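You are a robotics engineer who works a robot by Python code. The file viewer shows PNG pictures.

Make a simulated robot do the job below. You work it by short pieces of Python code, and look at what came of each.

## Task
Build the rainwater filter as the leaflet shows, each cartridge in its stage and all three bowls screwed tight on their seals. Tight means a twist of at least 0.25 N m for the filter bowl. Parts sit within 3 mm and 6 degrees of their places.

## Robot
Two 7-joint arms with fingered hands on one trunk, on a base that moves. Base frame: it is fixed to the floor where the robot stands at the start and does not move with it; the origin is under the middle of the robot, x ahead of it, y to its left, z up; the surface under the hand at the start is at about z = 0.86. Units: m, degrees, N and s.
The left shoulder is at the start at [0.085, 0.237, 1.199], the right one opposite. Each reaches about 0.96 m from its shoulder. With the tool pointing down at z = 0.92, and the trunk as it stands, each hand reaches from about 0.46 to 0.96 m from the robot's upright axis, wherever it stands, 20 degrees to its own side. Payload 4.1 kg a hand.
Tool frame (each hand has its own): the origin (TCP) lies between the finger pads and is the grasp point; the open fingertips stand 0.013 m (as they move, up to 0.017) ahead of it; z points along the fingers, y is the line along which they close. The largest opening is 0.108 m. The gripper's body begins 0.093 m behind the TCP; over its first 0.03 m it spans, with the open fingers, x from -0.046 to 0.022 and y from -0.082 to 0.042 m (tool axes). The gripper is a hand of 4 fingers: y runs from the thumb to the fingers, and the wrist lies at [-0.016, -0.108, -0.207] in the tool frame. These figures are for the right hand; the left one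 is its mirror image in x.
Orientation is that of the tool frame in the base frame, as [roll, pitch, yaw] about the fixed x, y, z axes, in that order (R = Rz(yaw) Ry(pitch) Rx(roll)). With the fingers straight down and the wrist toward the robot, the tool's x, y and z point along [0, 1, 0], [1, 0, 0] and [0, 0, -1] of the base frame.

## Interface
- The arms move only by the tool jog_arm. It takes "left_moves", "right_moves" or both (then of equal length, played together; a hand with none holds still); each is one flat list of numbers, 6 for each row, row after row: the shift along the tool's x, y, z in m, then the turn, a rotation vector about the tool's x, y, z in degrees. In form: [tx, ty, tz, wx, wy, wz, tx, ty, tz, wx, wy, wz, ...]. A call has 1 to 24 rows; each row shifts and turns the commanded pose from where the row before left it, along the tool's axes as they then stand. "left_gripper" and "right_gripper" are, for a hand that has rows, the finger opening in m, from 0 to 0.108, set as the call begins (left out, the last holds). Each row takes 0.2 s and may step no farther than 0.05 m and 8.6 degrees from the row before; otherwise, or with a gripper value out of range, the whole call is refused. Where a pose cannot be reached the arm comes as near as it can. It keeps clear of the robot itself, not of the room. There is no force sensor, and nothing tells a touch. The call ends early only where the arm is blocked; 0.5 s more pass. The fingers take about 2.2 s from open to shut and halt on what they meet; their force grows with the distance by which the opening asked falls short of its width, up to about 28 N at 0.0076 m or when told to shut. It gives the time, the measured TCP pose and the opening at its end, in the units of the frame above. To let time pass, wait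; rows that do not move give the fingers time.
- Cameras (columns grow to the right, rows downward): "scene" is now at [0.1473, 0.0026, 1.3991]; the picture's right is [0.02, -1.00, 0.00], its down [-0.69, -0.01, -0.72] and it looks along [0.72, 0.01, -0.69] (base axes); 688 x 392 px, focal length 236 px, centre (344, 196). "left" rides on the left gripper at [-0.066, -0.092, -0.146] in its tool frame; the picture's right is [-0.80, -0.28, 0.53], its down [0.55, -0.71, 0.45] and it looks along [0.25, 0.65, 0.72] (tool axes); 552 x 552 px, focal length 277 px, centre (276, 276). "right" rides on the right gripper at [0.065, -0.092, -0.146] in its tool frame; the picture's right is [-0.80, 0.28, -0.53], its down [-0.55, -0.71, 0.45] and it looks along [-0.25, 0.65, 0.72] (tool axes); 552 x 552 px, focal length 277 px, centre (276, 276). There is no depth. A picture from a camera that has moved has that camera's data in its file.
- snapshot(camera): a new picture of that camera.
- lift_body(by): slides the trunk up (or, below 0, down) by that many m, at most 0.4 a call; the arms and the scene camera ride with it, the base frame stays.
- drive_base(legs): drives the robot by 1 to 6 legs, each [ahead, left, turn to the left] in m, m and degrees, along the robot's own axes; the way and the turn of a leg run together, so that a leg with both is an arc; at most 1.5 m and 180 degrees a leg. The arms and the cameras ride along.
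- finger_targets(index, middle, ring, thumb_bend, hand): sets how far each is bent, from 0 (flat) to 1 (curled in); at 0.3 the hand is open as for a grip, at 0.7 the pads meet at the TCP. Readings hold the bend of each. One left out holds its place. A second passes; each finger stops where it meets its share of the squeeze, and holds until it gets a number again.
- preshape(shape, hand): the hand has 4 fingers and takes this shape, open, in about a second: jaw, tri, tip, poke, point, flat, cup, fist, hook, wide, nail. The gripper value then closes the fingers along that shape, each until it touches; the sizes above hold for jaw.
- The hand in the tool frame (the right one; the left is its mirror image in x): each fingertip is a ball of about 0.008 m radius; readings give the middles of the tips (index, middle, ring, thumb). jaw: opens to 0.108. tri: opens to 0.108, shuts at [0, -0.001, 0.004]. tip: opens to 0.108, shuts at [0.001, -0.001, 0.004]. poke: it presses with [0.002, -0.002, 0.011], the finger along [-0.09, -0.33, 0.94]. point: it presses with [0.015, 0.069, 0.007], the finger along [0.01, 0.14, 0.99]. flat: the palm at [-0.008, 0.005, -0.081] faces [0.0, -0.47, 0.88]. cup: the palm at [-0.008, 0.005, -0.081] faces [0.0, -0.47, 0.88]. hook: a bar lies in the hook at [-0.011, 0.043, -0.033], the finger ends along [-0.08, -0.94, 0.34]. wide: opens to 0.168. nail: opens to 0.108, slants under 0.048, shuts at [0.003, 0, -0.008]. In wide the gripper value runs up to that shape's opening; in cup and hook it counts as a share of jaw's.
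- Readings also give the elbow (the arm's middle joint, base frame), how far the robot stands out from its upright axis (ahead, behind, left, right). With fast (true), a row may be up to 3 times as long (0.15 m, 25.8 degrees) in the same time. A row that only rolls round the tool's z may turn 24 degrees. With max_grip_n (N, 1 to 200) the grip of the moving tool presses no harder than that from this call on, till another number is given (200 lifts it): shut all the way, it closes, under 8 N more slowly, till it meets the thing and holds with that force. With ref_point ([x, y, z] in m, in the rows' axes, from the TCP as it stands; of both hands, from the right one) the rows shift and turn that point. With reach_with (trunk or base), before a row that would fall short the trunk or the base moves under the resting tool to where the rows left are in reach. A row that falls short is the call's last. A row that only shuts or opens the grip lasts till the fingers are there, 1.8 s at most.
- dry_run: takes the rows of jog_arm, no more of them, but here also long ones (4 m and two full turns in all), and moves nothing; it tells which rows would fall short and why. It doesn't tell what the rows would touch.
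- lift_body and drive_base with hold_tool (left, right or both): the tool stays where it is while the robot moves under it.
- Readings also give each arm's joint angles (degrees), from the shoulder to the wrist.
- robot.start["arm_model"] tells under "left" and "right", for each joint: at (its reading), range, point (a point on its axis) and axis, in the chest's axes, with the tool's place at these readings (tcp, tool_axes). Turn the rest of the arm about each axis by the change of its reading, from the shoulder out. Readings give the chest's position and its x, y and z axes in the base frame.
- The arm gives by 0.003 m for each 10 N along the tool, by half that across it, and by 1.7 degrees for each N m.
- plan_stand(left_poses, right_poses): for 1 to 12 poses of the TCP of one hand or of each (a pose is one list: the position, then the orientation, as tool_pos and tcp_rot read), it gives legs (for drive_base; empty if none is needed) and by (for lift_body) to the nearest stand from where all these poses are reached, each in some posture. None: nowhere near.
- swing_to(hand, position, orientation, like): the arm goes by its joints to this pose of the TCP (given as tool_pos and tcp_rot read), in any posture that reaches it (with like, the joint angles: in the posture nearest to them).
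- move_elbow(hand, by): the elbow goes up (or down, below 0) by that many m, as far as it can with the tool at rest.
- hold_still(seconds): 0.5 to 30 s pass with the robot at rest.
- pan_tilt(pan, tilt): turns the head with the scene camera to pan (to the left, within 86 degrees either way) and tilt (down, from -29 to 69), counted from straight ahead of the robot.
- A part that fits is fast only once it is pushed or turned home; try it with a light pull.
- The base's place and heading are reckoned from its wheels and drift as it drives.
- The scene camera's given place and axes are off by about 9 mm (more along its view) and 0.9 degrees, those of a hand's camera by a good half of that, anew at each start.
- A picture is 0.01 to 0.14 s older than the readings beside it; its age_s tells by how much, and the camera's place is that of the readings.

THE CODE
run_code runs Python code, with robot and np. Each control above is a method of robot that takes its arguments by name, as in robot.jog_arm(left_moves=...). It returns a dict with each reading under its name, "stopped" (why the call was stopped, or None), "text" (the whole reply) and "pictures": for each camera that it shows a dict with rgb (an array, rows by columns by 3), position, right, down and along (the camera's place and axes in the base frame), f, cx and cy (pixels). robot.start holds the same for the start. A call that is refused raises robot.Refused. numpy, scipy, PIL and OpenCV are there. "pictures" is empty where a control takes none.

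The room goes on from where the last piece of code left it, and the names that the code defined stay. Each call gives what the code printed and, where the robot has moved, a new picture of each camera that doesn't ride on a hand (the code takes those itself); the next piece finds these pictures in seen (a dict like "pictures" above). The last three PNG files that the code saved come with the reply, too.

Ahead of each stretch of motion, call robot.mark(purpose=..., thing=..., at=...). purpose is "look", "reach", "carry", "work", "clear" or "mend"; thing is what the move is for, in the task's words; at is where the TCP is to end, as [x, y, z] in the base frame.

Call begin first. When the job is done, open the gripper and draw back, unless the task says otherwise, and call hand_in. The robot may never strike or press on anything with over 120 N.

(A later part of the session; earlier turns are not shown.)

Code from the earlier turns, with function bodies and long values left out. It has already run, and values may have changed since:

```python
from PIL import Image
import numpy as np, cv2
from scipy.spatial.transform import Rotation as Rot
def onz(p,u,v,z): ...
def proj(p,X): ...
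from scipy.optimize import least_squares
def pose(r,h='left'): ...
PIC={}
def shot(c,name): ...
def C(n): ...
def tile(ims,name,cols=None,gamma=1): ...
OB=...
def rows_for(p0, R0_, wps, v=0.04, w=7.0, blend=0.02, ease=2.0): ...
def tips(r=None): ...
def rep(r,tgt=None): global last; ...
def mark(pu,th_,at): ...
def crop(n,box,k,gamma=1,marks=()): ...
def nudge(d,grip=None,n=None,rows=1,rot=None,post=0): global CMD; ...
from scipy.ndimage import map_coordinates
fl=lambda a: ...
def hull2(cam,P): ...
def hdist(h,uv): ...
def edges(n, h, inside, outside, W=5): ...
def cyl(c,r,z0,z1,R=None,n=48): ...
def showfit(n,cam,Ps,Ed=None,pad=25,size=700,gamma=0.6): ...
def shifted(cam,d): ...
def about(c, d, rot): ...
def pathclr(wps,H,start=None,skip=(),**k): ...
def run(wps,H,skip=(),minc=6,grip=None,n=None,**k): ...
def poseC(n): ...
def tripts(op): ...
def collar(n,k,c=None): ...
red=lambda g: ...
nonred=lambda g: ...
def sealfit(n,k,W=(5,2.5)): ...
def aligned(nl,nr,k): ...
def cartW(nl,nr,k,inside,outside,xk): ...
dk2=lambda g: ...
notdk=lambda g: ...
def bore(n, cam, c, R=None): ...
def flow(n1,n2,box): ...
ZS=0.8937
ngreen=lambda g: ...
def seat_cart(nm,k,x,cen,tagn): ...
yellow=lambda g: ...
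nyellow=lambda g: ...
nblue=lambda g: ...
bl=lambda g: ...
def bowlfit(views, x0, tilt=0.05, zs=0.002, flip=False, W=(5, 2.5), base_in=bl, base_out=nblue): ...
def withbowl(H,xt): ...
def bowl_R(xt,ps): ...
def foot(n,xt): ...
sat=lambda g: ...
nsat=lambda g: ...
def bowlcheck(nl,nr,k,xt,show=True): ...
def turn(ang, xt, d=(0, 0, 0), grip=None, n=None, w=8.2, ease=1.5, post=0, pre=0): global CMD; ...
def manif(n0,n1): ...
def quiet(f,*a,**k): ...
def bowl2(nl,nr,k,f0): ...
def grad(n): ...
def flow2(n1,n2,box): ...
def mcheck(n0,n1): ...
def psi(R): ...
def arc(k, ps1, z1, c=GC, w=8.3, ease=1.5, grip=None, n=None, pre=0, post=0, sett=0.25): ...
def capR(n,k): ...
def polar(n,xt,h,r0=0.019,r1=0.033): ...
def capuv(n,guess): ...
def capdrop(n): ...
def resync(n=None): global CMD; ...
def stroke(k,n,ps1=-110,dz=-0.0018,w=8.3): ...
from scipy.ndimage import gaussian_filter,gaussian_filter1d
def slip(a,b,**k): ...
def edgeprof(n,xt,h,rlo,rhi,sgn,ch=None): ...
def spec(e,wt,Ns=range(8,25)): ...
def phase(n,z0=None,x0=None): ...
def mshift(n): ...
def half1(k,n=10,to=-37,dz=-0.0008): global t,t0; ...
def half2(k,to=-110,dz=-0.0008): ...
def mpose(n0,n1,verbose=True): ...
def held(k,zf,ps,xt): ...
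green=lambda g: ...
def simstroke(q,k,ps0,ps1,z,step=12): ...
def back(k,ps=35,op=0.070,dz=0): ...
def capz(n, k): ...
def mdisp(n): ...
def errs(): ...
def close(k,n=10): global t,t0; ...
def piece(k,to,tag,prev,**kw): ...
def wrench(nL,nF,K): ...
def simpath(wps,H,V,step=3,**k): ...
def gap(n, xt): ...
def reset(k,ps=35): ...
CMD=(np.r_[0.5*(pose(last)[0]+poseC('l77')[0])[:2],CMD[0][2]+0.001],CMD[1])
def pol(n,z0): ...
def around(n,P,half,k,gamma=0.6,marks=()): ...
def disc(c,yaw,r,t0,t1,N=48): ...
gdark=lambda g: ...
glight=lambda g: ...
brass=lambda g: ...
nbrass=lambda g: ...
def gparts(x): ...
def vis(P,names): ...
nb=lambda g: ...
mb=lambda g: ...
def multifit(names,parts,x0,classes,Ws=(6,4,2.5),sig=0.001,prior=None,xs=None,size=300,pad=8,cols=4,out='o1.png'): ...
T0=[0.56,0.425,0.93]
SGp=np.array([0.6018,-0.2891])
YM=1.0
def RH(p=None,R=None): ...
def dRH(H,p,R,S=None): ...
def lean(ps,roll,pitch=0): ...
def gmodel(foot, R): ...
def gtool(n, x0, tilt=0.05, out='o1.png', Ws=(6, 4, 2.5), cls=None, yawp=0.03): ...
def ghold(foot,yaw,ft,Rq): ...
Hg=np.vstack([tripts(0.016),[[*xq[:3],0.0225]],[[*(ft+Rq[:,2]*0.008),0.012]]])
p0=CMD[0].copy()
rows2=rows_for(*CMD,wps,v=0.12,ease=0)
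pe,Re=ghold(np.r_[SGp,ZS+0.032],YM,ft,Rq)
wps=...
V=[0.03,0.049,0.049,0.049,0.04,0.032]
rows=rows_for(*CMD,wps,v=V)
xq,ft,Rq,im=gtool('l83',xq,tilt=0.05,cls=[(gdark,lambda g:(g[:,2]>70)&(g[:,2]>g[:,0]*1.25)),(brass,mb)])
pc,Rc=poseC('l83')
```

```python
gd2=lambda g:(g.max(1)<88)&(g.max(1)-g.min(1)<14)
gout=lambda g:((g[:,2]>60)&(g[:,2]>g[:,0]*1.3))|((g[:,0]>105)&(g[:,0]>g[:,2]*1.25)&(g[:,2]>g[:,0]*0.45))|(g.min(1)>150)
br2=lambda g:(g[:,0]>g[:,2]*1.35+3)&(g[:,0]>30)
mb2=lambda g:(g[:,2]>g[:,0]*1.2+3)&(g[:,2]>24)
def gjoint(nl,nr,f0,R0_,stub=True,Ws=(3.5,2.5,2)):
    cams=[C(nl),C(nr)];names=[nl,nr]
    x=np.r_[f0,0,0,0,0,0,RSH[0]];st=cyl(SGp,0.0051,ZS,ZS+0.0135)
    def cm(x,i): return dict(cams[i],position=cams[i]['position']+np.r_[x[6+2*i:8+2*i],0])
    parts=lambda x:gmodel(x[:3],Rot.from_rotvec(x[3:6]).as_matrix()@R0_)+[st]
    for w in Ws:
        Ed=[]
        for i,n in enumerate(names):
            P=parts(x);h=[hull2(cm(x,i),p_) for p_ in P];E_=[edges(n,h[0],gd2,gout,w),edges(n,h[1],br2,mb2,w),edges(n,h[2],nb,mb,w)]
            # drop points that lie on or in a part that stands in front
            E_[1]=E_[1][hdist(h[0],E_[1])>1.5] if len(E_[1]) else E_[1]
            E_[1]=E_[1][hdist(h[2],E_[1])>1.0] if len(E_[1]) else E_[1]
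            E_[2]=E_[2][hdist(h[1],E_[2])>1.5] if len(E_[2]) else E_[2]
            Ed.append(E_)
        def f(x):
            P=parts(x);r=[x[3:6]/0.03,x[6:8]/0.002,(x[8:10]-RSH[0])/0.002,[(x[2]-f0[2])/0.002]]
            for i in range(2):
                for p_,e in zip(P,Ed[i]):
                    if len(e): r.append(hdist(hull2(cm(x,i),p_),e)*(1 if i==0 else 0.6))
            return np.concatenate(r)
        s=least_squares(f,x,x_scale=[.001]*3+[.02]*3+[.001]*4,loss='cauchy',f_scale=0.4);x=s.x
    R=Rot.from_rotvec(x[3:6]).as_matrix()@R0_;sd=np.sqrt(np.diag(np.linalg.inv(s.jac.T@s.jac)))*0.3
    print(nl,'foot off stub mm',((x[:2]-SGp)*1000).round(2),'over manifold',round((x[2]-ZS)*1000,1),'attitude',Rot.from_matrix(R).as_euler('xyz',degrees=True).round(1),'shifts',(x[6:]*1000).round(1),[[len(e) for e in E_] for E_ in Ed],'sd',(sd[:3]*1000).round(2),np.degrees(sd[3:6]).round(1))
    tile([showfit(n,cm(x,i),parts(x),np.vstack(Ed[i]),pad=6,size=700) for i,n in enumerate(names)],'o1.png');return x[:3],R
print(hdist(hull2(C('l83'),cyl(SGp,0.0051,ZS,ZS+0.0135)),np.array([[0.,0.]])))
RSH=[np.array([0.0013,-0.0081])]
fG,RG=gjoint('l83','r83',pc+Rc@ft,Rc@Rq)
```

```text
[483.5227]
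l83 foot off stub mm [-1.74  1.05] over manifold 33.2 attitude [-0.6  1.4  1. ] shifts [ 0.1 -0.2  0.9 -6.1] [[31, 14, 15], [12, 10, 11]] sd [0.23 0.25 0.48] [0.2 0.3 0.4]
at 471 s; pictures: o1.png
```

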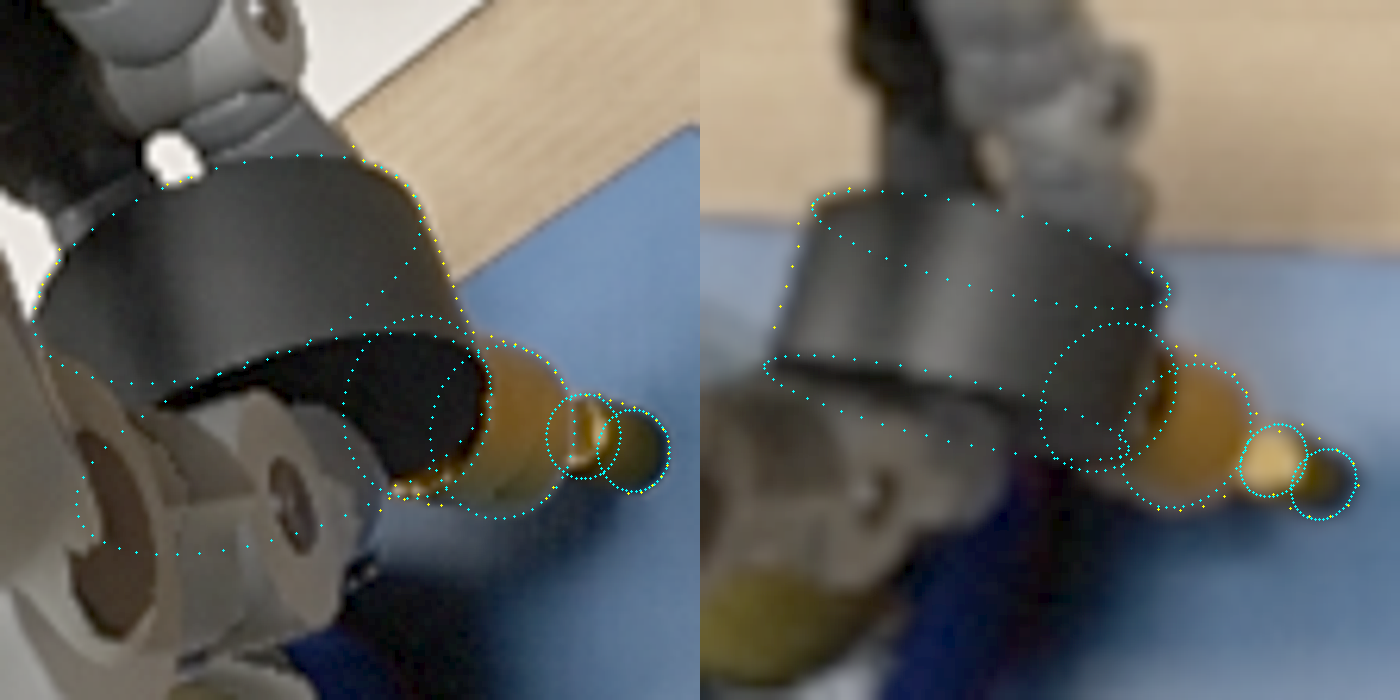

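```python
def gfix(fG,RG,h,k=1.0,rows=2):
    rv=np.degrees(Rot.from_matrix(Rot.from_euler('z',YM,degrees=True).as_matrix()@RG.T).as_rotvec())*k
    d=np.r_[SGp,ZS+h]-fG;print('fix',(d*1000).round(1),rv.round(1));nudge(about(fG,d,rv),rot=rv,rows=rows);return fG+d,Rot.from_rotvec(np.radians(rv)).as_matrix()@RG
fG,RG=gfix(fG,RG,0.0175,0.8,3);shot('left','l84');shot('right','r84');RSH[0]=np.array([0.001,-0.007])
fG,RG=gjoint('l84','r84',fG,RG)
```

```text
fix [  1.7  -1.  -15.7] [ 0.5 -1.1  0. ]
t 472.3 stop None p [ 0.6029 -0.2914  0.9605] rpy [-178.9   -7.9   91.4] grip 0.0126 q [96.4, -14.0, -100.6, 59.4, 64.6, -75.2, 101.3] elb [0.403 0.01  1.278] err [-1.3  0.6  1.3] [0.16 0.2  0.06]
moved [ -0.7  -2.6 -17.1] tips [-0.0092  0.0133  0.0035 -0.0001 -0.0166  0.0039]
l84 foot off stub mm [-1.39 -0.99] over manifold 16.2 attitude [0.3 0.8 2.8] shifts [-0.5  0.8  0.4 -6.2] [[30, 8, 6], [10, 6, 4]] sd [0.45 0.4  0.69] [0.2 0.3 0.5]
at 472 s; pictures: scene, o1.png
```

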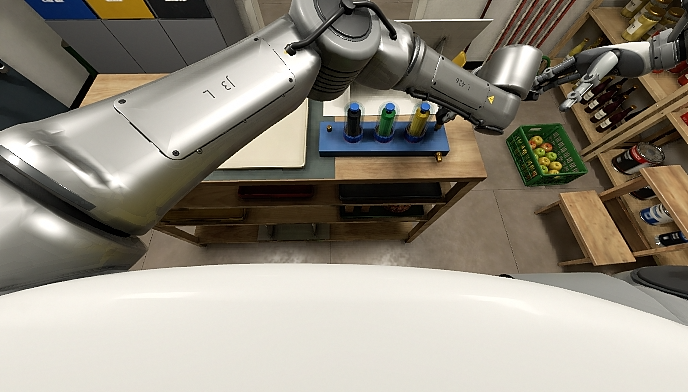

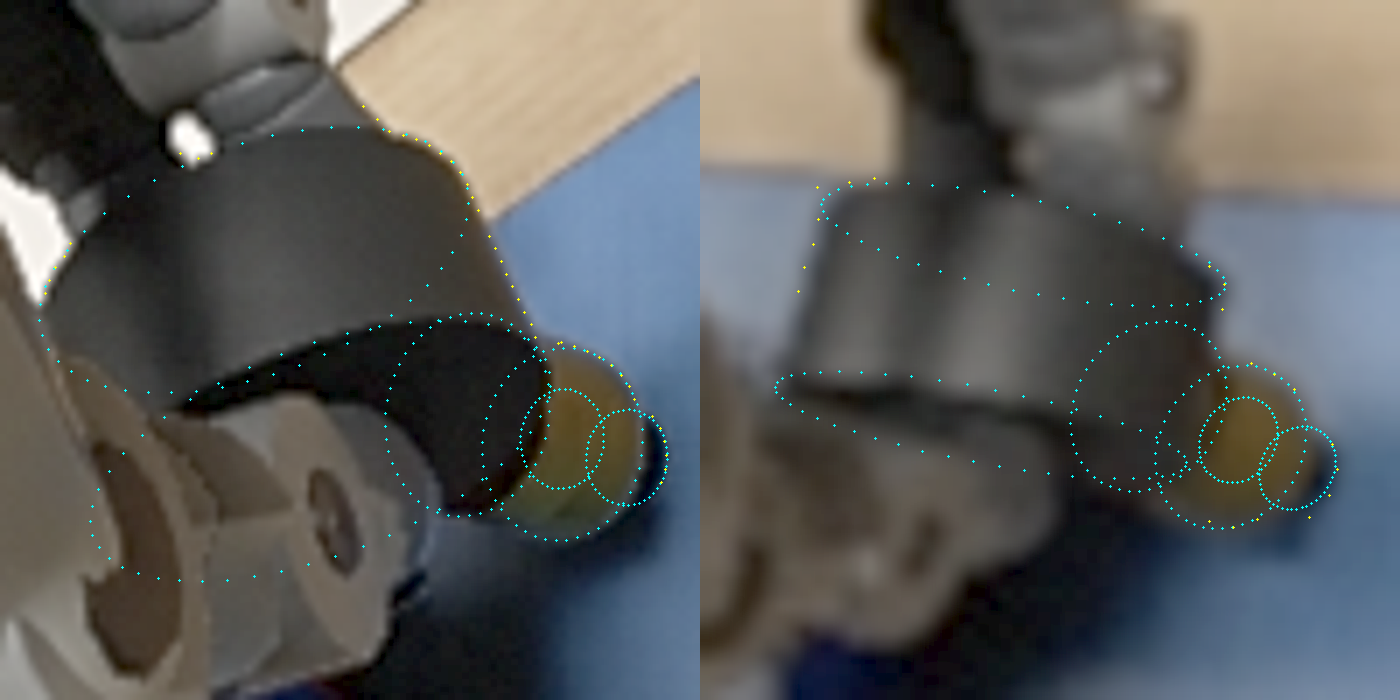

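```python
def lineedge(n,cam,A,B_,W=4):
    # sub-pixel points of the strongest edge along the projected segment
    G=PIC[n]['rgb'].astype(np.float32);a,b=proj(cam,np.array([A,B_]));d=(b-a)/np.linalg.norm(b-a);nn=np.array([-d[1],d[0]]);s=np.arange(-W,W+.01,0.25);out=[]
    for t_ in np.arange(0,np.linalg.norm(b-a),1.5):
        uv=a+d*t_+s[:,None]*nn-0.5;g=np.stack([map_coordinates(G[...,k],[uv[:,1],uv[:,0]],order=1) for k in range(3)],1)
        e=np.linalg.norm(np.gradient(gaussian_filter1d(g,2,axis=0),axis=0),axis=1);i=e.argmax();w=np.maximum(e-0.6*e[i],0)*(abs(s-s[i])<1.6);out.append(a+d*t_+nn*(w@s/w.sum()))
    out=np.array(out);c=np.median(out,0);r=(out-c)@nn;k=np.polyfit((out-c)@d,r,1);m=abs(r-np.polyval(k,(out-c)@d))<0.6;return out[m]
ex=np.array([np.cos(np.radians(YM)),np.sin(np.radians(YM)),0]);ey=np.array([-ex[1],ex[0],0])
def corner(n,cam,c0):
    c=np.array(c0,float)
    for it in range(2):
        e1=lineedge(n,cam,c+ey*0.003,c+ey*0.02,W=4-it);e2=lineedge(n,cam,c-ex*0.003,c-ex*0.06,W=4-it)
        P1=np.array([np.ravel(onz(cam,*q,ZS)) for q in e1]);P2=np.array([np.ravel(onz(cam,*q,ZS)) for q in e2])
        c=ex*np.median(P1@ex)+ey*np.median(P2@ey)+[0,0,ZS]
    return c,e1,e2
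c0=np.r_[SGp,ZS]+ex*0.028-ey*0.03
ims=[]
for n,sh in (('l83',[0.0001,-0.0002]),('l84',[0,0])):
    cam=shifted(C(n),sh);c,e1,e2=corner(n,cam,c0);print(n,c,(c-np.r_[SGp,ZS])@ex,(c-np.r_[SGp,ZS])@ey,len(e1),len(e2));ims.append(showfit(n,cam,[np.array([c,c+ey*0.03,c-ex*0.06])],np.vstack([e1,e2]),pad=10,size=600))
tile(ims,'o2.png')
for b in ((218,268,245,292),(208,338,235,358),(190,350,215,375)): print(flow2('r83','r84',b))
print(C('r83')['position'],C('r84')['position'],proj(C('r83'),np.array([c0])),proj(C('r84'),np.array([c0])))
```

```text
l83 [ 0.6352 -0.3176  0.8937] 0.03288146327208243 -0.02903920398421583 13 49
l84 [ 0.632  -0.3186  0.8937] 0.02964811696572099 -0.03003978995534231 4 50
(array([-0.2, -0. ]), 0.99)
(array([-0.04,  0.01]), 0.99)
(array([-0.12,  0.07]), 1.0)
[ 0.5361 -0.5094  1.2505] [ 0.5364 -0.5095  1.2506] [[234.2401 282.8015]] [[234.1386 282.924 ]]
at 472 s; pictures: o2.png
```

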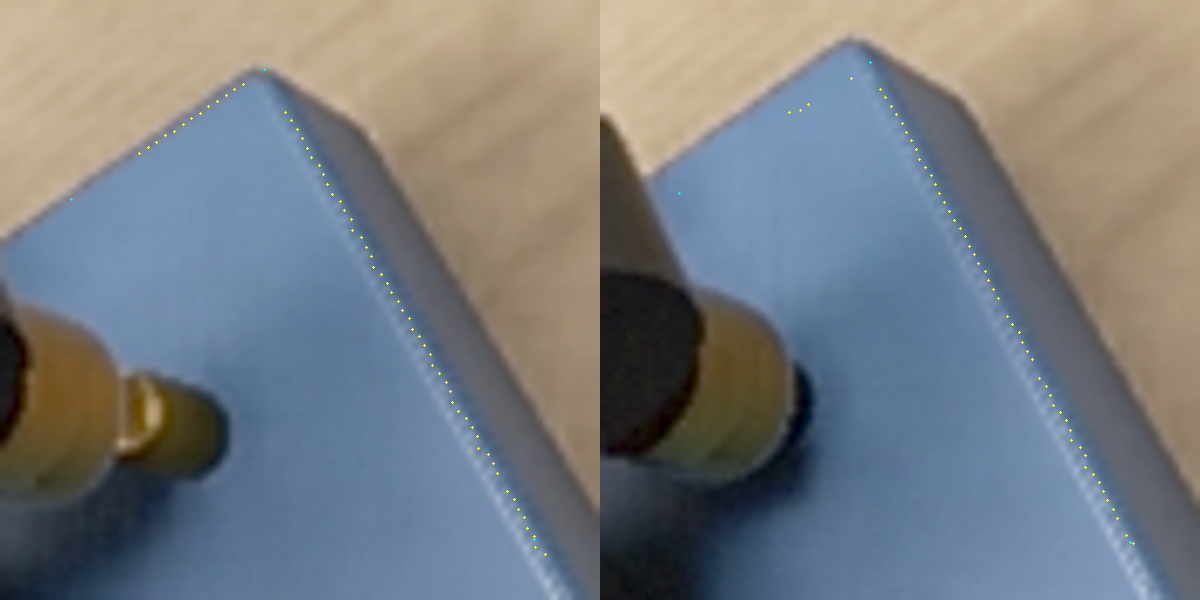

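```python
c0=np.r_[SGp,ZS]+ex*0.0345-ey*0.0295;CR={}
ims=[]
for n,sh in (('l83',[0.0001,-0.0002]),('l84',[0,0])):
    cam=shifted(C(n),sh);c,e1,e2=corner(n,cam,c0);CR[n]=c;print(n,c,(c-np.r_[SGp,ZS])@ex,(c-np.r_[SGp,ZS])@ey,len(e1),len(e2));ims.append(showfit(n,cam,[np.array([c,c+ey*0.03,c-ex*0.06])],np.vstack([e1,e2]),pad=10,size=600))
tile(ims,'o2.png')
sh=(CR['l83']-CR['l84'])[:2];print('left shift',sh*1000)
# the gauge in the tool frame from the first joint fit, carried along with the camera
f83,R83=quiet(gjoint,'l83','r83',poseC('l83')[0]+poseC('l83')[1]@ft,poseC('l83')[1]@Rq)
pc,Rc=poseC('l83');ftj=Rc.T@(f83-pc-[0.0001,-0.0002,0]);Rqj=Rc.T@R83
pc,Rc=poseC('l84');f84=pc+Rc@ftj+np.r_[sh,0];print('foot off',((f84-np.r_[SGp,ZS])*1000).round(2),Rot.from_matrix(Rc@Rqj).as_euler('xyz',degrees=True).round(1),flow2('l83','l84',(280,312,322,345)))
```

```text
l83 [ 0.6364 -0.3175  0.8937] 0.03413489087082355 -0.02904890354355251 13 43
l84 [ 0.6368 -0.3185  0.8937] 0.034478550837671505 -0.029984482235063732 14 45
left shift [-0.3599  0.9294]
foot off [-1.67 -1.82 16.51] [-0.2  0.5  1. ] (array([-1.88, -0.99]), 0.82)
at 472 s; pictures: o2.png, o1.png
```

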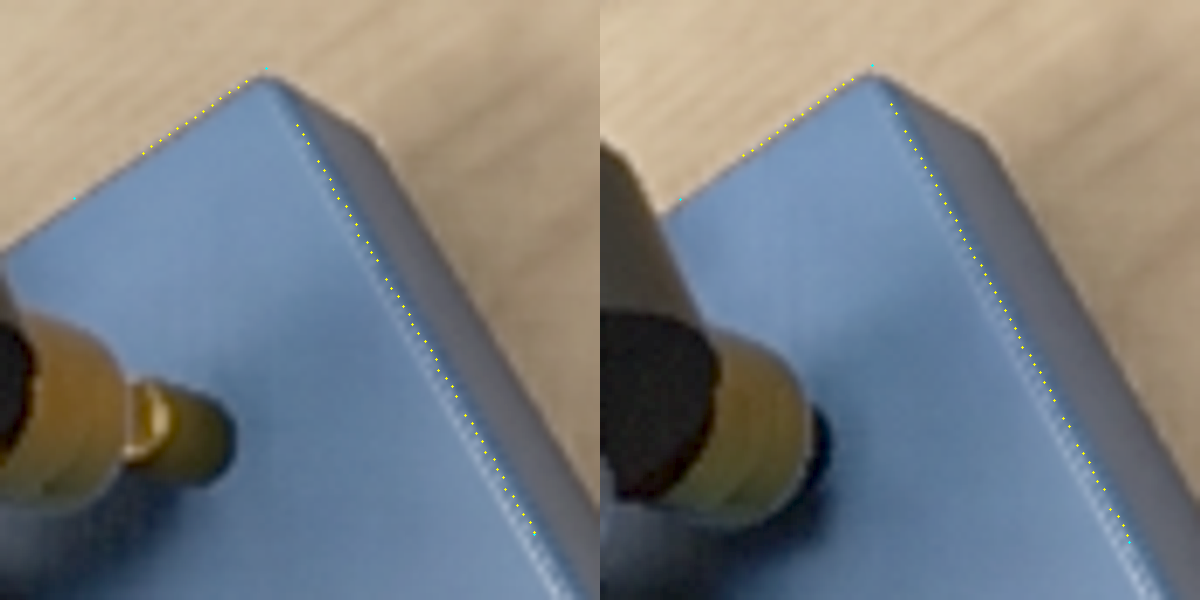

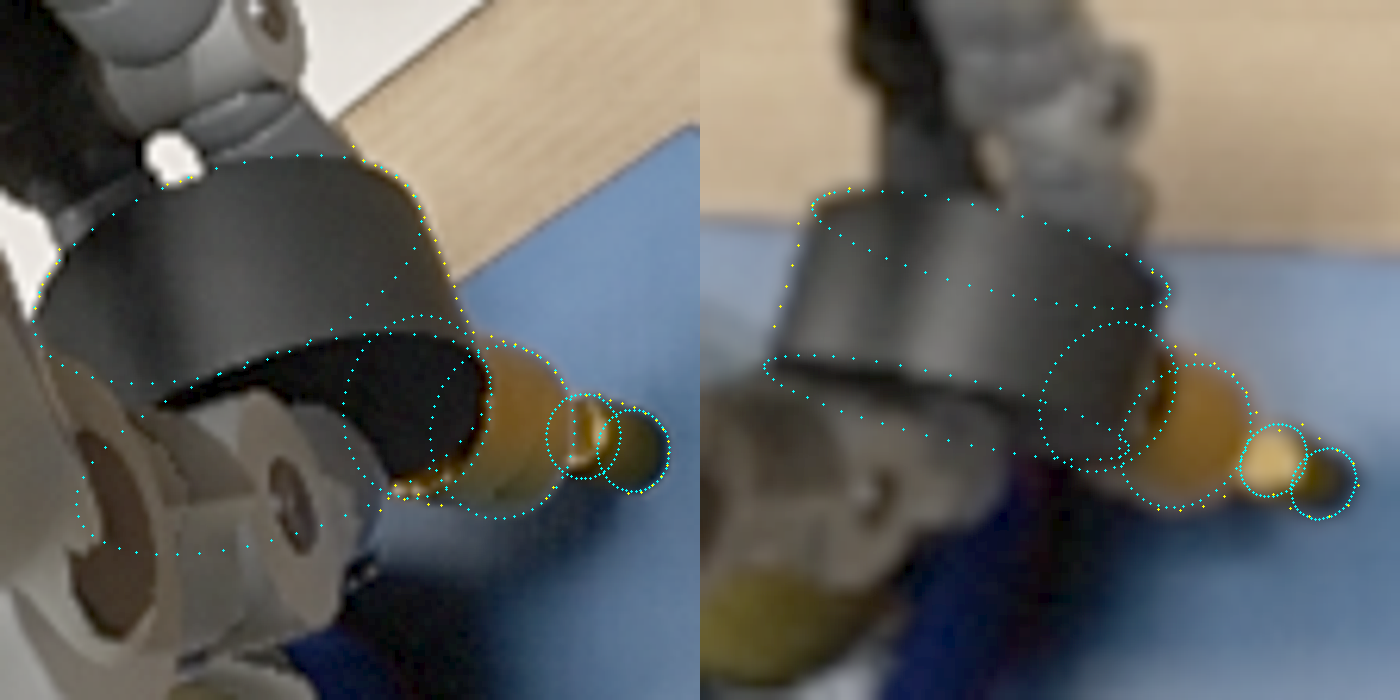

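```python
def gstate(nl,nr,show=True):
    c,_,_=corner(nl,C(nl),CR['l83']);sh=(CR['l83']-c)[:2];pc,Rc=poseC(nl);f_=pc+Rc@ftj+np.r_[sh,0]
    print('by corner',((f_-np.r_[SGp,ZS])*1000).round(2),Rot.from_matrix(Rc@Rqj).as_euler('xyz',degrees=True).round(1),'shift',(sh*1000).round(1))
    return f_,Rc@Rqj,sh
nudge(np.array([0.0015,0.0014,-0.0005]),rows=1);shot('left','l85');shot('right','r85')
f_,R_,sh=gstate('l85','r85');RSH[0]=np.array([0.0008,-0.0061]);fG,RG=gjoint('l85','r85',f_,R_)
```

```text
t 472.7 stop None p [ 0.6033 -0.2907  0.9597] rpy [-178.9   -7.9   91.3] grip 0.0126 q [96.3, -13.8, -100.7, 59.5, 64.5, -75.0, 101.3] elb [0.405 0.012 1.276] err [-2.4 -0.1  1. ] [ 0.16  0.2  -0.04]
moved [ 0.4  0.7 -0.8] tips [-0.0092  0.0133  0.0035 -0.0001 -0.0166  0.0039]
by corner [ 0.07 -0.16 15.05] [-0.2  0.4  1. ] shift [ 1.6 -0.9]
l85 foot off stub mm [0.08 0.67] over manifold 14.9 attitude [0.3 0.7 2.6] shifts [ 1.3 -1.1  0.5 -6.2] [[30, 8, 7], [11, 8, 5]] sd [0.34 0.28 0.44] [0.2 0.3 0.6]
at 473 s; pictures: scene, o1.png
```

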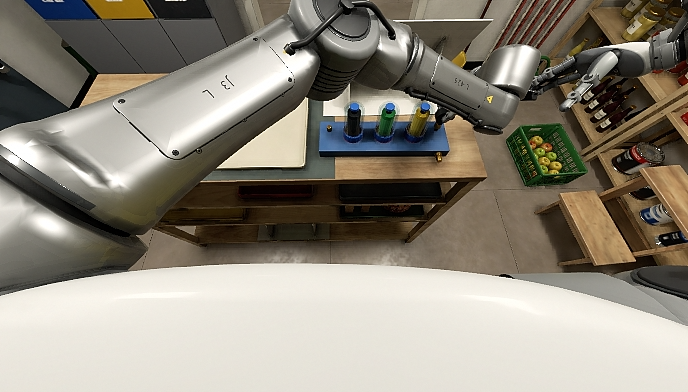

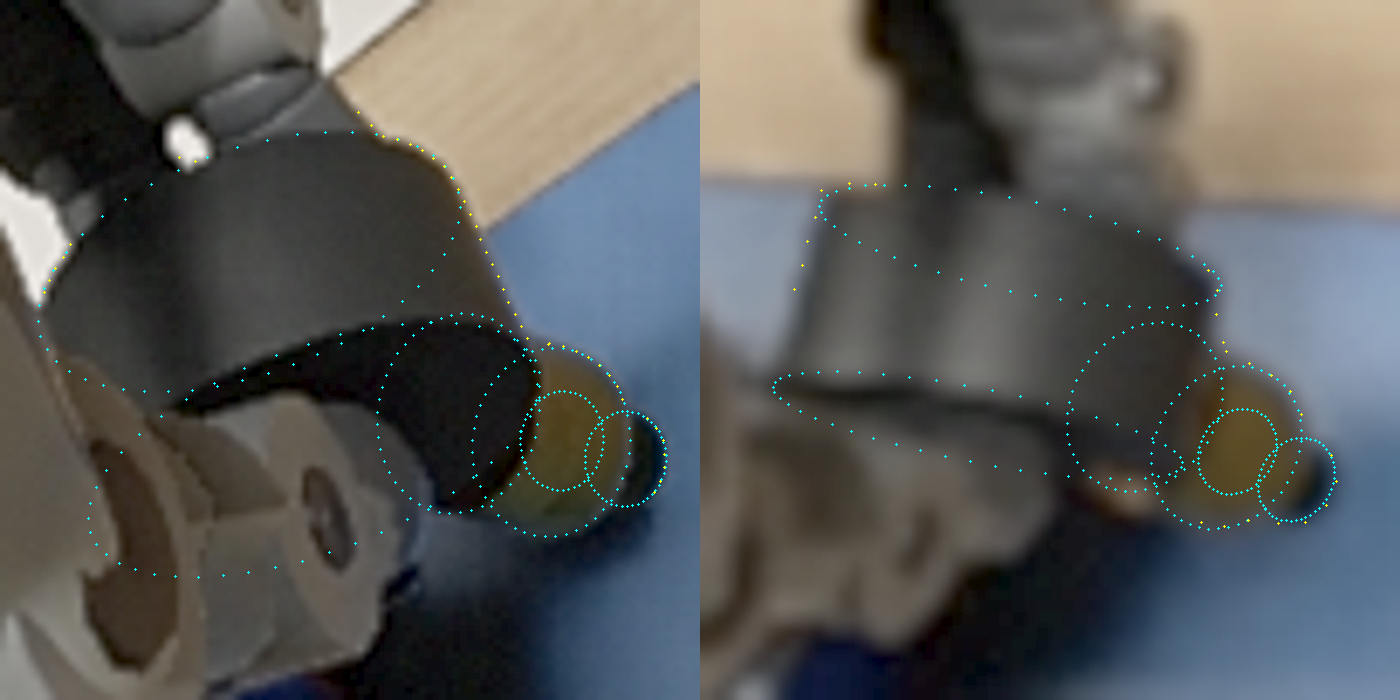

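```python
mark('work','gauge',pose(last)[0]-[0,0,0.015])
nudge(np.array([0.0002,-0.0002,-0.008]),rows=3);shot('left','l86');shot('right','r86')
f_,R_,sh=gstate('l86','r86');fG,RG=gjoint('l86','r86',f_,R_)
```

```text
t 473.6 stop None p [ 0.6048 -0.2913  0.9526] rpy [-178.9   -8.    91.4] grip 0.0126 q [95.5, -14.6, -101.2, 57.9, 64.3, -74.5, 100.8] elb [0.404 0.008 1.268] err [-1.1 -0.4  1.9] [0.26 0.21 0.06]
moved [ 1.5 -0.5 -7.1] tips [-0.0092  0.0133  0.0035 -0.0001 -0.0166  0.0039]
by corner [-0.31 -1.76  9.21] [-0.1  0.5  1. ] shift [-0.2 -0.4]
l86 foot off stub mm [-0.95 -1.22] over manifold 9.2 attitude [0.  2.8 3.1] shifts [ 0.4 -0.4  0.4 -5.7] [[31, 1, 0], [11, 4, 0]] sd [0.73 0.82 0.45] [0.5 0.6 0.6]
at 474 s; pictures: scene, o1.png
```

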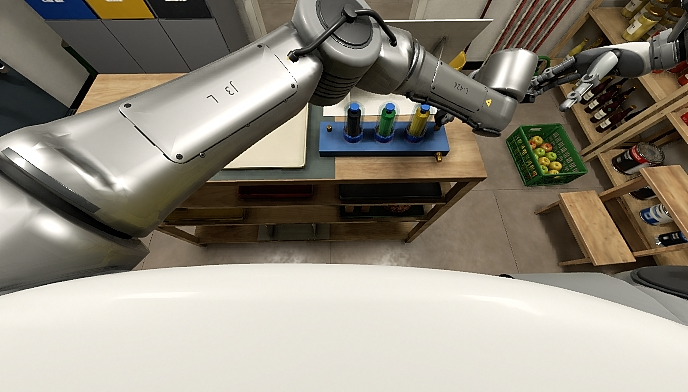

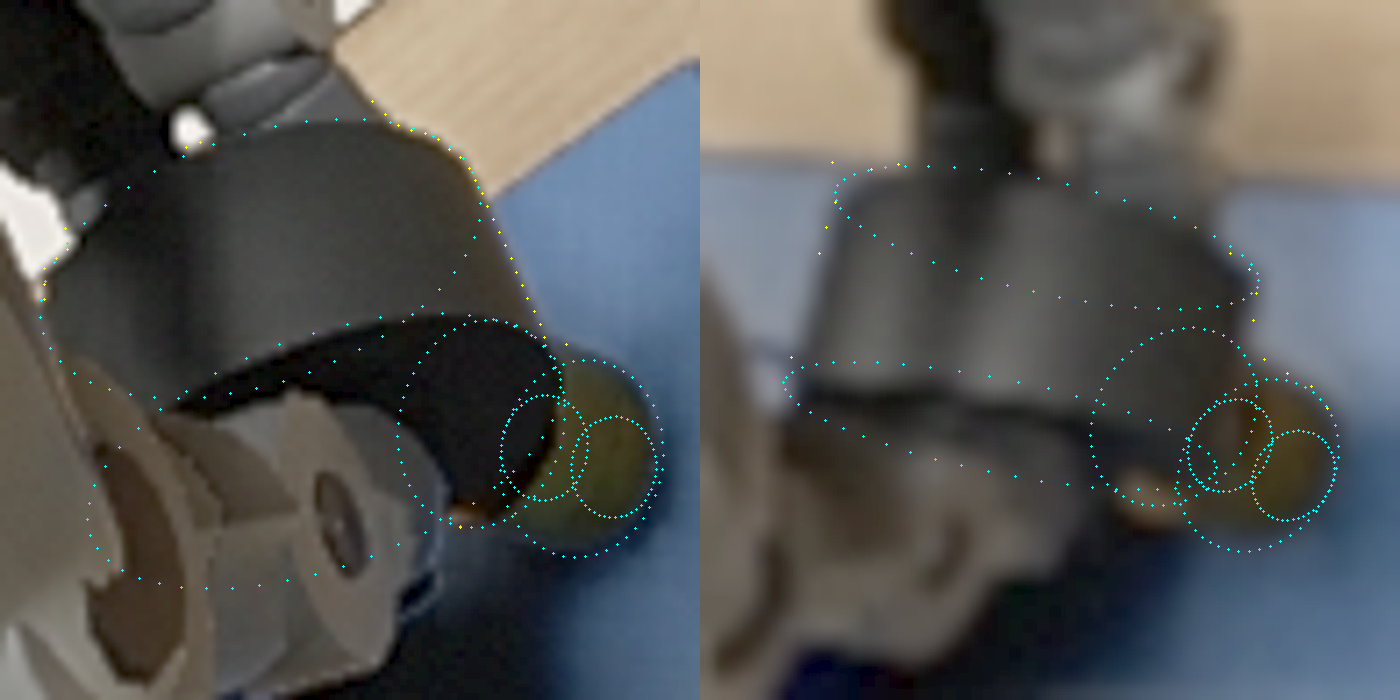

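```python
nudge(np.array([0.0003,0.0011,-0.0115]),rows=4);shot('left','l87');shot('right','r87')
f_,R_,sh=gstate('l87','r87');fG,RG=gjoint('l87','r87',f_,R_);print(errs())
```

```text
t 474.7 stop None p [ 0.6041 -0.2909  0.9455] rpy [-179.2   -8.    91.2] grip 0.0134 q [94.5, -15.1, -101.8, 57.1, 63.5, -73.9, 100.8] elb [0.403 0.01  1.263] err [-2.1 -1.2  6.3] [ 0.26 -0.09 -0.19]
moved [-0.7  0.4 -7.1] tips [-0.0095  0.0125  0.0038 -0.0003 -0.018   0.0032]
by corner [-0.87 -1.31  2.08] [-0.2  0.3  0.9] shift [ 0.9 -0.2]
l87 foot off stub mm [-1.51 -0.85] over manifold 2.4 attitude [-0.2  0.4  2.6] shifts [-0.1 -0.4  0.9 -5.7] [[29, 0, 0], [7, 0, 0]] sd [0.77 0.8  0.52] [0.5 0.5 0.6]
(array([-0.3, -2.3, -6.4]), -0.19)
at 475 s; pictures: scene, o1.png
```

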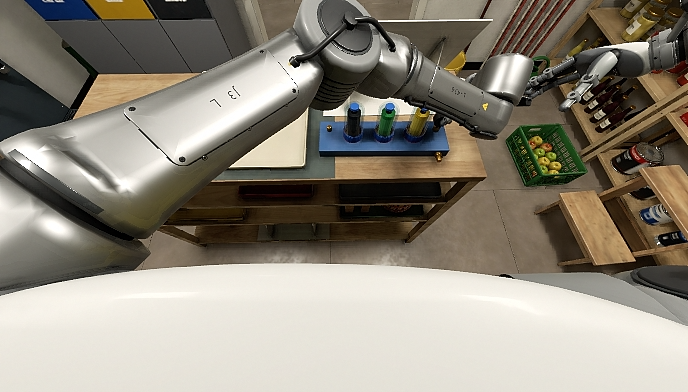

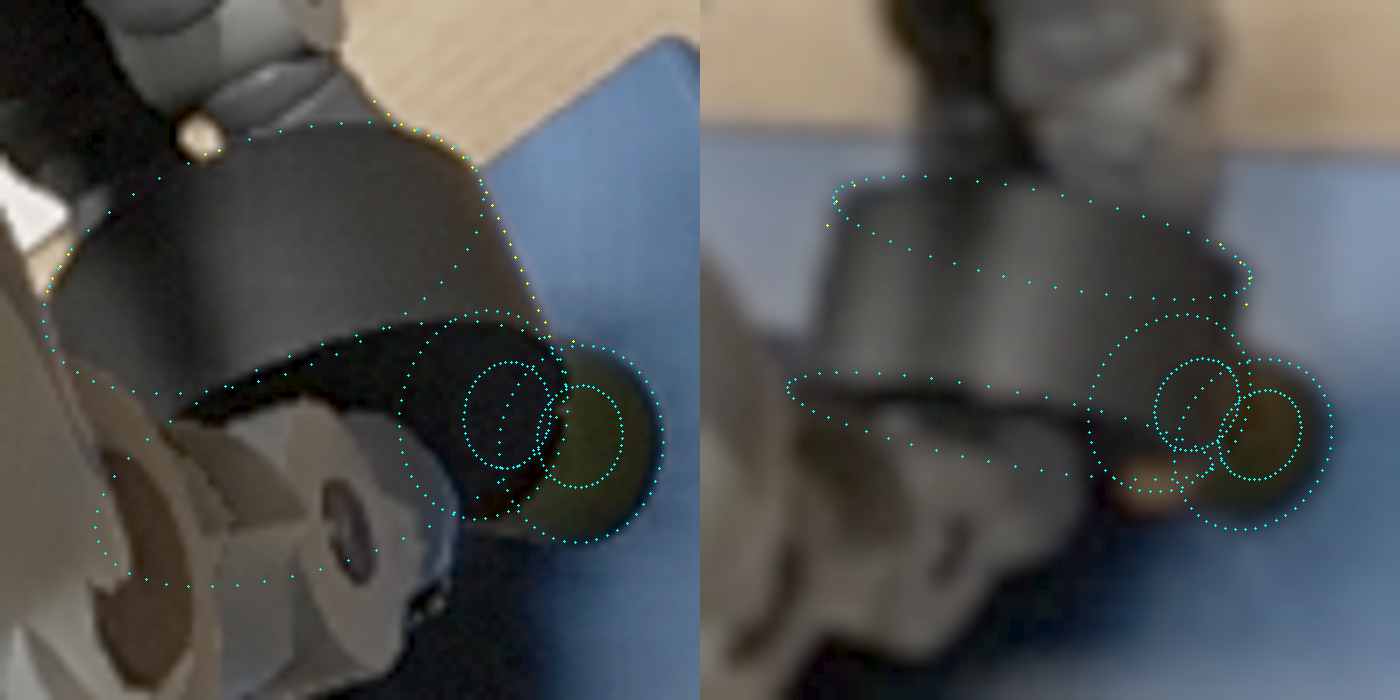

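```python
nudge(np.array([0.0005,0.0005,-0.003]),rows=2);shot('left','l88');shot('right','r88')
f_,R_,sh=gstate('l88','r88');print(errs())
print('right view, gauge',flow2('r87','r88',(178,272,212,305)),'manifold',flow2('r87','r88',(218,268,245,292)))
tile([crop(n,(275,305,345,375),5,0.5) for n in ('l86','l87','l88')]+[crop(n,(170,265,220,315),7,0.5) for n in ('r86','r87','r88')],'o1.png',cols=3)
```

```text
t 475.5 stop None p [ 0.6042 -0.2912  0.9448] rpy [-179.2   -8.    91.3] grip 0.0129 q [94.3, -15.4, -101.9, 56.3, 63.5, -73.8, 100.5] elb [0.399 0.011 1.261] err [-2.5 -2.   8.6] [ 0.26 -0.09 -0.09]
moved [ 0.1 -0.3 -0.7] tips [-0.0098  0.011   0.0042  0.0009 -0.0182  0.0029]
by corner [ 0.34 -0.97  0.91] [-0.2  0.3  1. ] shift [-0.3 -1.6]
(array([-0.7, -2.7, -8.8]), -0.09)
right view, gauge (array([ 0.42, -0.03]), 0.95) manifold (array([ 0.25, -0.05]), 0.99)
at 476 s; pictures: scene, o1.png
```

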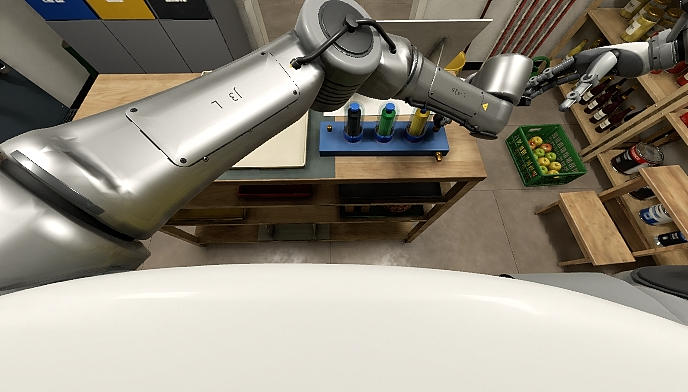

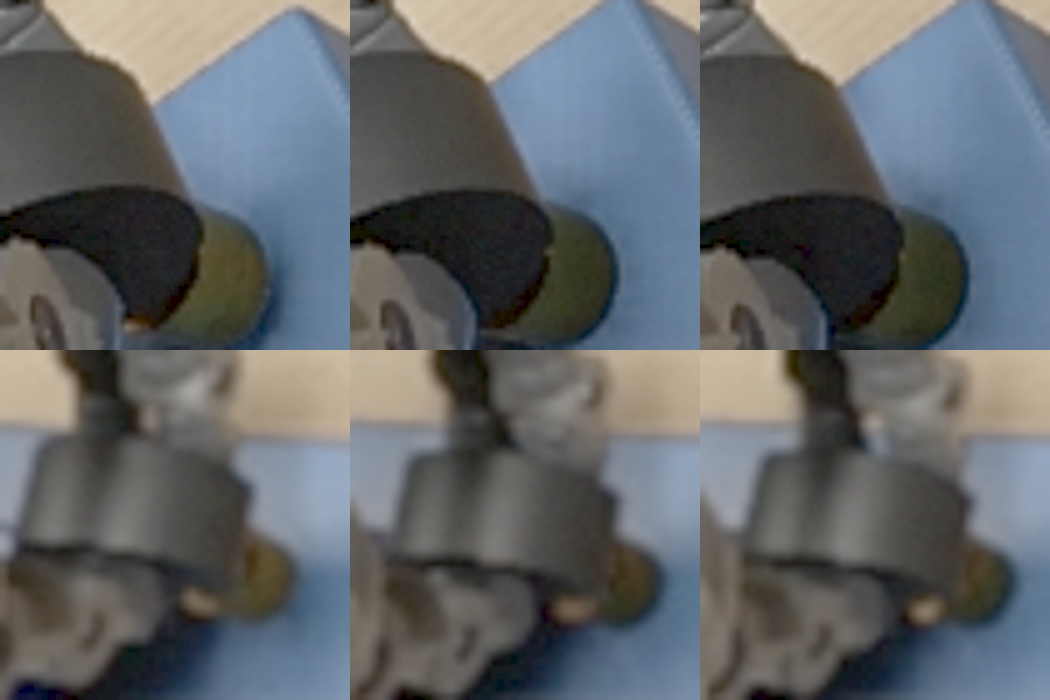

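```python
nudge(np.array([-0.0005,-0.0003,0.0088]),rows=3);shot('left','l89');shot('right','r89')
f_,R_,sh=gstate('l89','r89');print(errs())
print('right view, gauge',flow2('r88','r89',(178,272,212,305)),'socket',flow2('r88','r89',(203,288,218,306)),'manifold',flow2('r88','r89',(218,268,245,292)))
tile([crop(n,(275,305,345,375),5,0.5) for n in ('l87','l88','l89')]+[crop(n,(170,265,220,315),7,0.5) for n in ('r87','r88','r89')],'o1.png',cols=3)
```

```text
t 476.3 stop None p [ 0.6058 -0.2905  0.9465] rpy [-179.    -7.9   91.5] grip 0.0125 q [94.5, -14.9, -101.4, 57.4, 63.5, -74.2, 100.8] elb [0.401 0.011 1.264] err [-0.4 -1.   1.5] [0.16 0.1  0.14]
moved [1.6 0.7 1.7] tips [-0.0103  0.0117  0.0037  0.0007 -0.0185  0.0029]
by corner [ 0.51 -0.66  1.07] [-0.2  0.5  1.1] shift [1.3 0.5]
(array([-0.8, -0.5, -1.7]), 0.14)
right view, gauge (array([-0.92,  0.81]), 0.9) socket (array([-0.62,  0.62]), 0.94) manifold (array([-0.58,  0.59]), 0.98)
at 476 s; pictures: scene, o1.png
```

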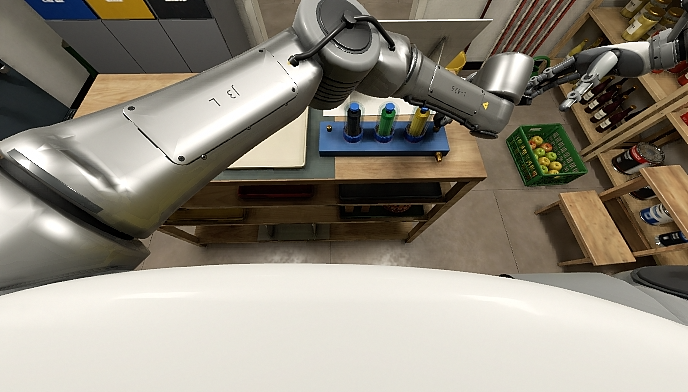

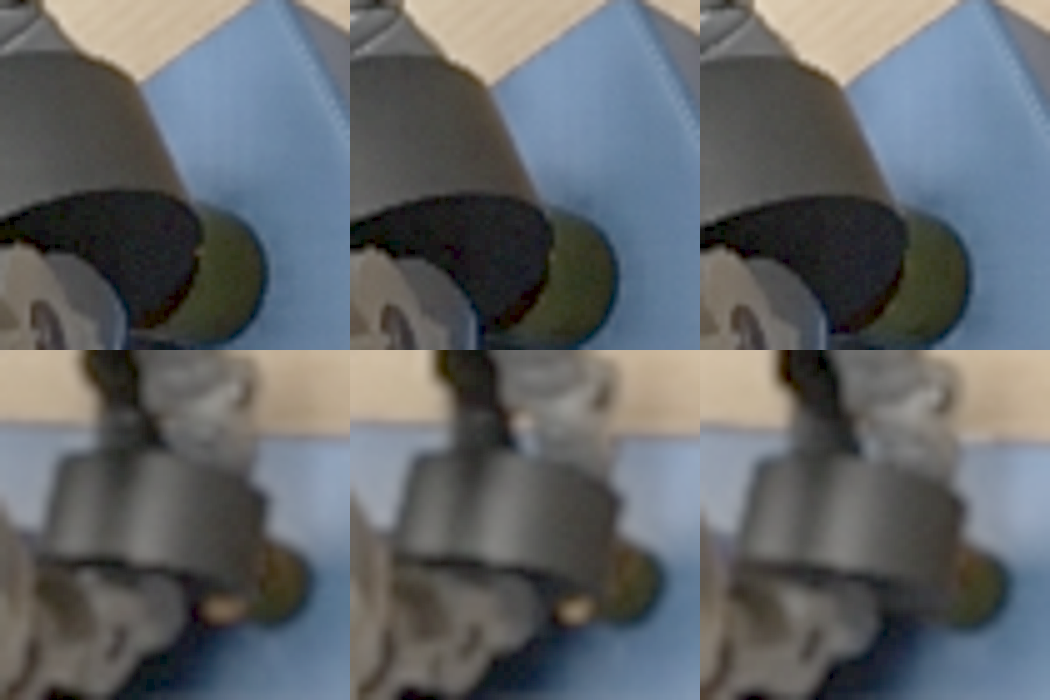

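```python
nudge(np.array([0,0,0.0022]),rows=1,post=1);shot('left','l90');shot('right','r90')
f_,R_,sh=gstate('l90','r90');print(errs())
print('right view, gauge',flow2('r89','r90',(178,272,212,305)),'socket',flow2('r89','r90',(203,288,218,306)),'manifold',flow2('r89','r90',(218,268,245,292)))
tile([crop(n,(275,305,345,375),5,0.5) for n in ('l88','l89','l90')]+[crop(n,(170,265,220,315),7,0.5) for n in ('r88','r89','r90')],'o1.png',cols=3)
```

```text
t 476.8 stop None p [ 0.6054 -0.2905  0.9469] rpy [-179.    -7.9   91.5] grip 0.012 q [94.6, -14.6, -101.3, 58.1, 63.3, -74.5, 101.3] elb [0.404 0.013 1.267] err [-0.8 -1.  -0.3] [0.16 0.1  0.14]
moved [-0.4 -0.   0.4] tips [-0.0103  0.0117  0.0037  0.001  -0.018   0.0031]
by corner [ 0.24 -0.61  1.38] [-0.3  0.5  1.1] shift [1.4 0.5]
(array([-1. , -0.9,  0.1]), 0.14)
right view, gauge (array([-0.51,  0.41]), 0.93) socket (array([-0.33,  0.26]), 0.97) manifold (array([-0.3 ,  0.16]), 0.99)
at 477 s; pictures: scene, o1.png
```

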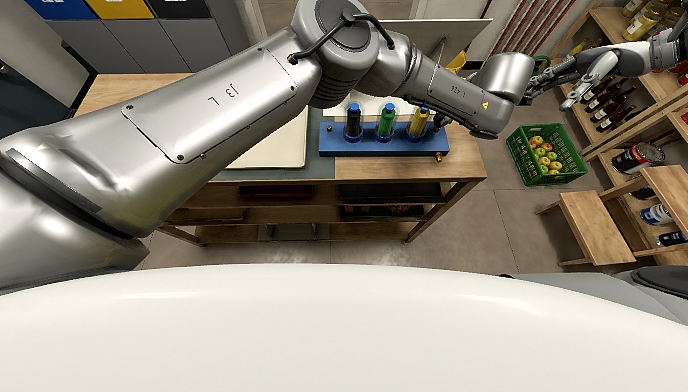

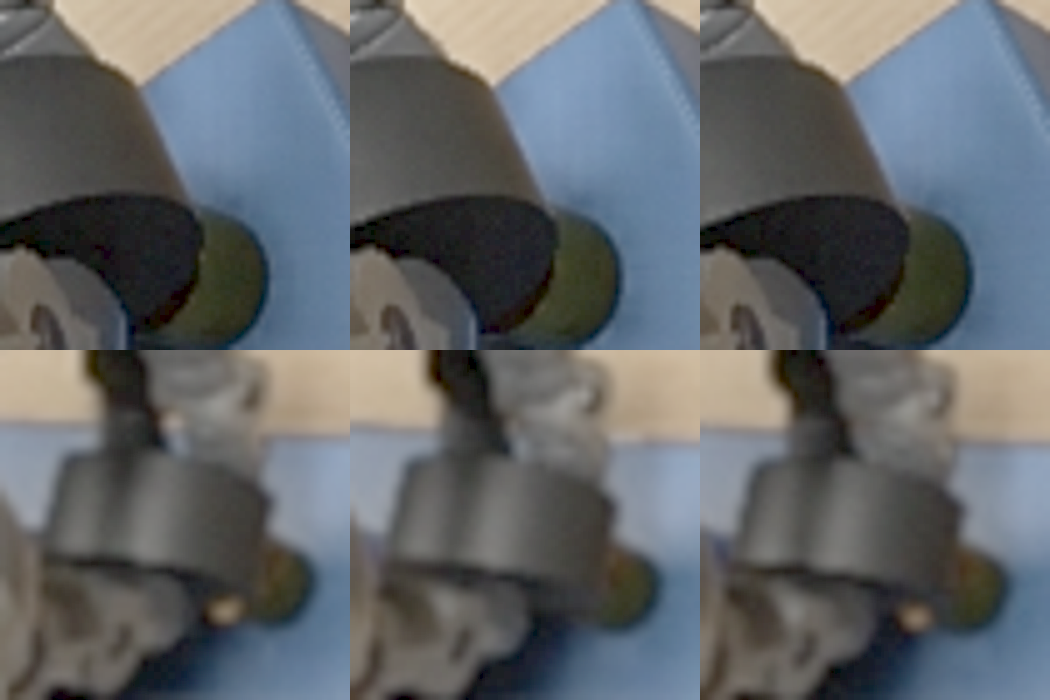

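```python
mark('clear','gauge',CMD[0]+[0,0,0.1])
nudge(np.array([0,0,-0.002]),grip=0.042,rows=1,post=3);shot('left','l91');shot('right','r91')
c,_,_=corner('l91',C('l91'),CR['l83']);sh=(CR['l83']-c)[:2];print(sh)
gl=lambda x:gmodel(np.r_[x[:2],ZS+x[2]],Rot.from_euler('xyz',x[3:6]).as_matrix())
sock=lambda g:(g[:,2]<g[:,0]*1.1+2)&(g.max(1)<120)
xgl=multifit(['l91'],gl,[*(SGp-sh),0,0,0,np.radians(YM)],[(gd2,gout),(sock,mb2)],xs=[.001]*3+[.02]*3,sig=1e-5,prior=lambda x:[x[2]/0.002,x[3]/0.01,x[4]/0.01],size=700,pad=12,cols=1,Ws=(3.5,2.5));print((xgl[:2]+sh-SGp)*1000,xgl[2],np.degrees(xgl[3:]))
tile([around('l7',T0,45,7.7,0.7),around('l30',[0.56,0.425,0.935],75,4.6,0.7),around('l42',[0.56,0.425,0.935],75,4.6,0.7),around('l44',[0.56,0.425,0.935],75,4.6,0.7)],'o2.png',cols=2)
```

```text
t 478.1 stop None p [ 0.6053 -0.2889  0.9464] rpy [-179.1   -7.9   91.5] grip 0.0382 q [94.5, -14.4, -101.4, 58.1, 63.2, -74.5, 101.1] elb [0.402 0.012 1.264] err [-0.9  0.6  1.2] [0.16 0.01 0.13]
moved [-0.1  1.6 -0.5] tips [-0.01    0.0281  0.0048  0.0033 -0.0313  0.0031]
[0.0001 0.0002]
[ 0.6016 -0.2897  0.0016  0.0015  0.0016  0.0524] shifts [[0.0, 0.0, -0.0]] [[55, 24]] 0.09
[-0.0809 -0.419 ] 0.0016122931074670369 [0.0886 0.0944 3.0008]
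at 478 s; pictures: scene, o1.png, o2.png
```

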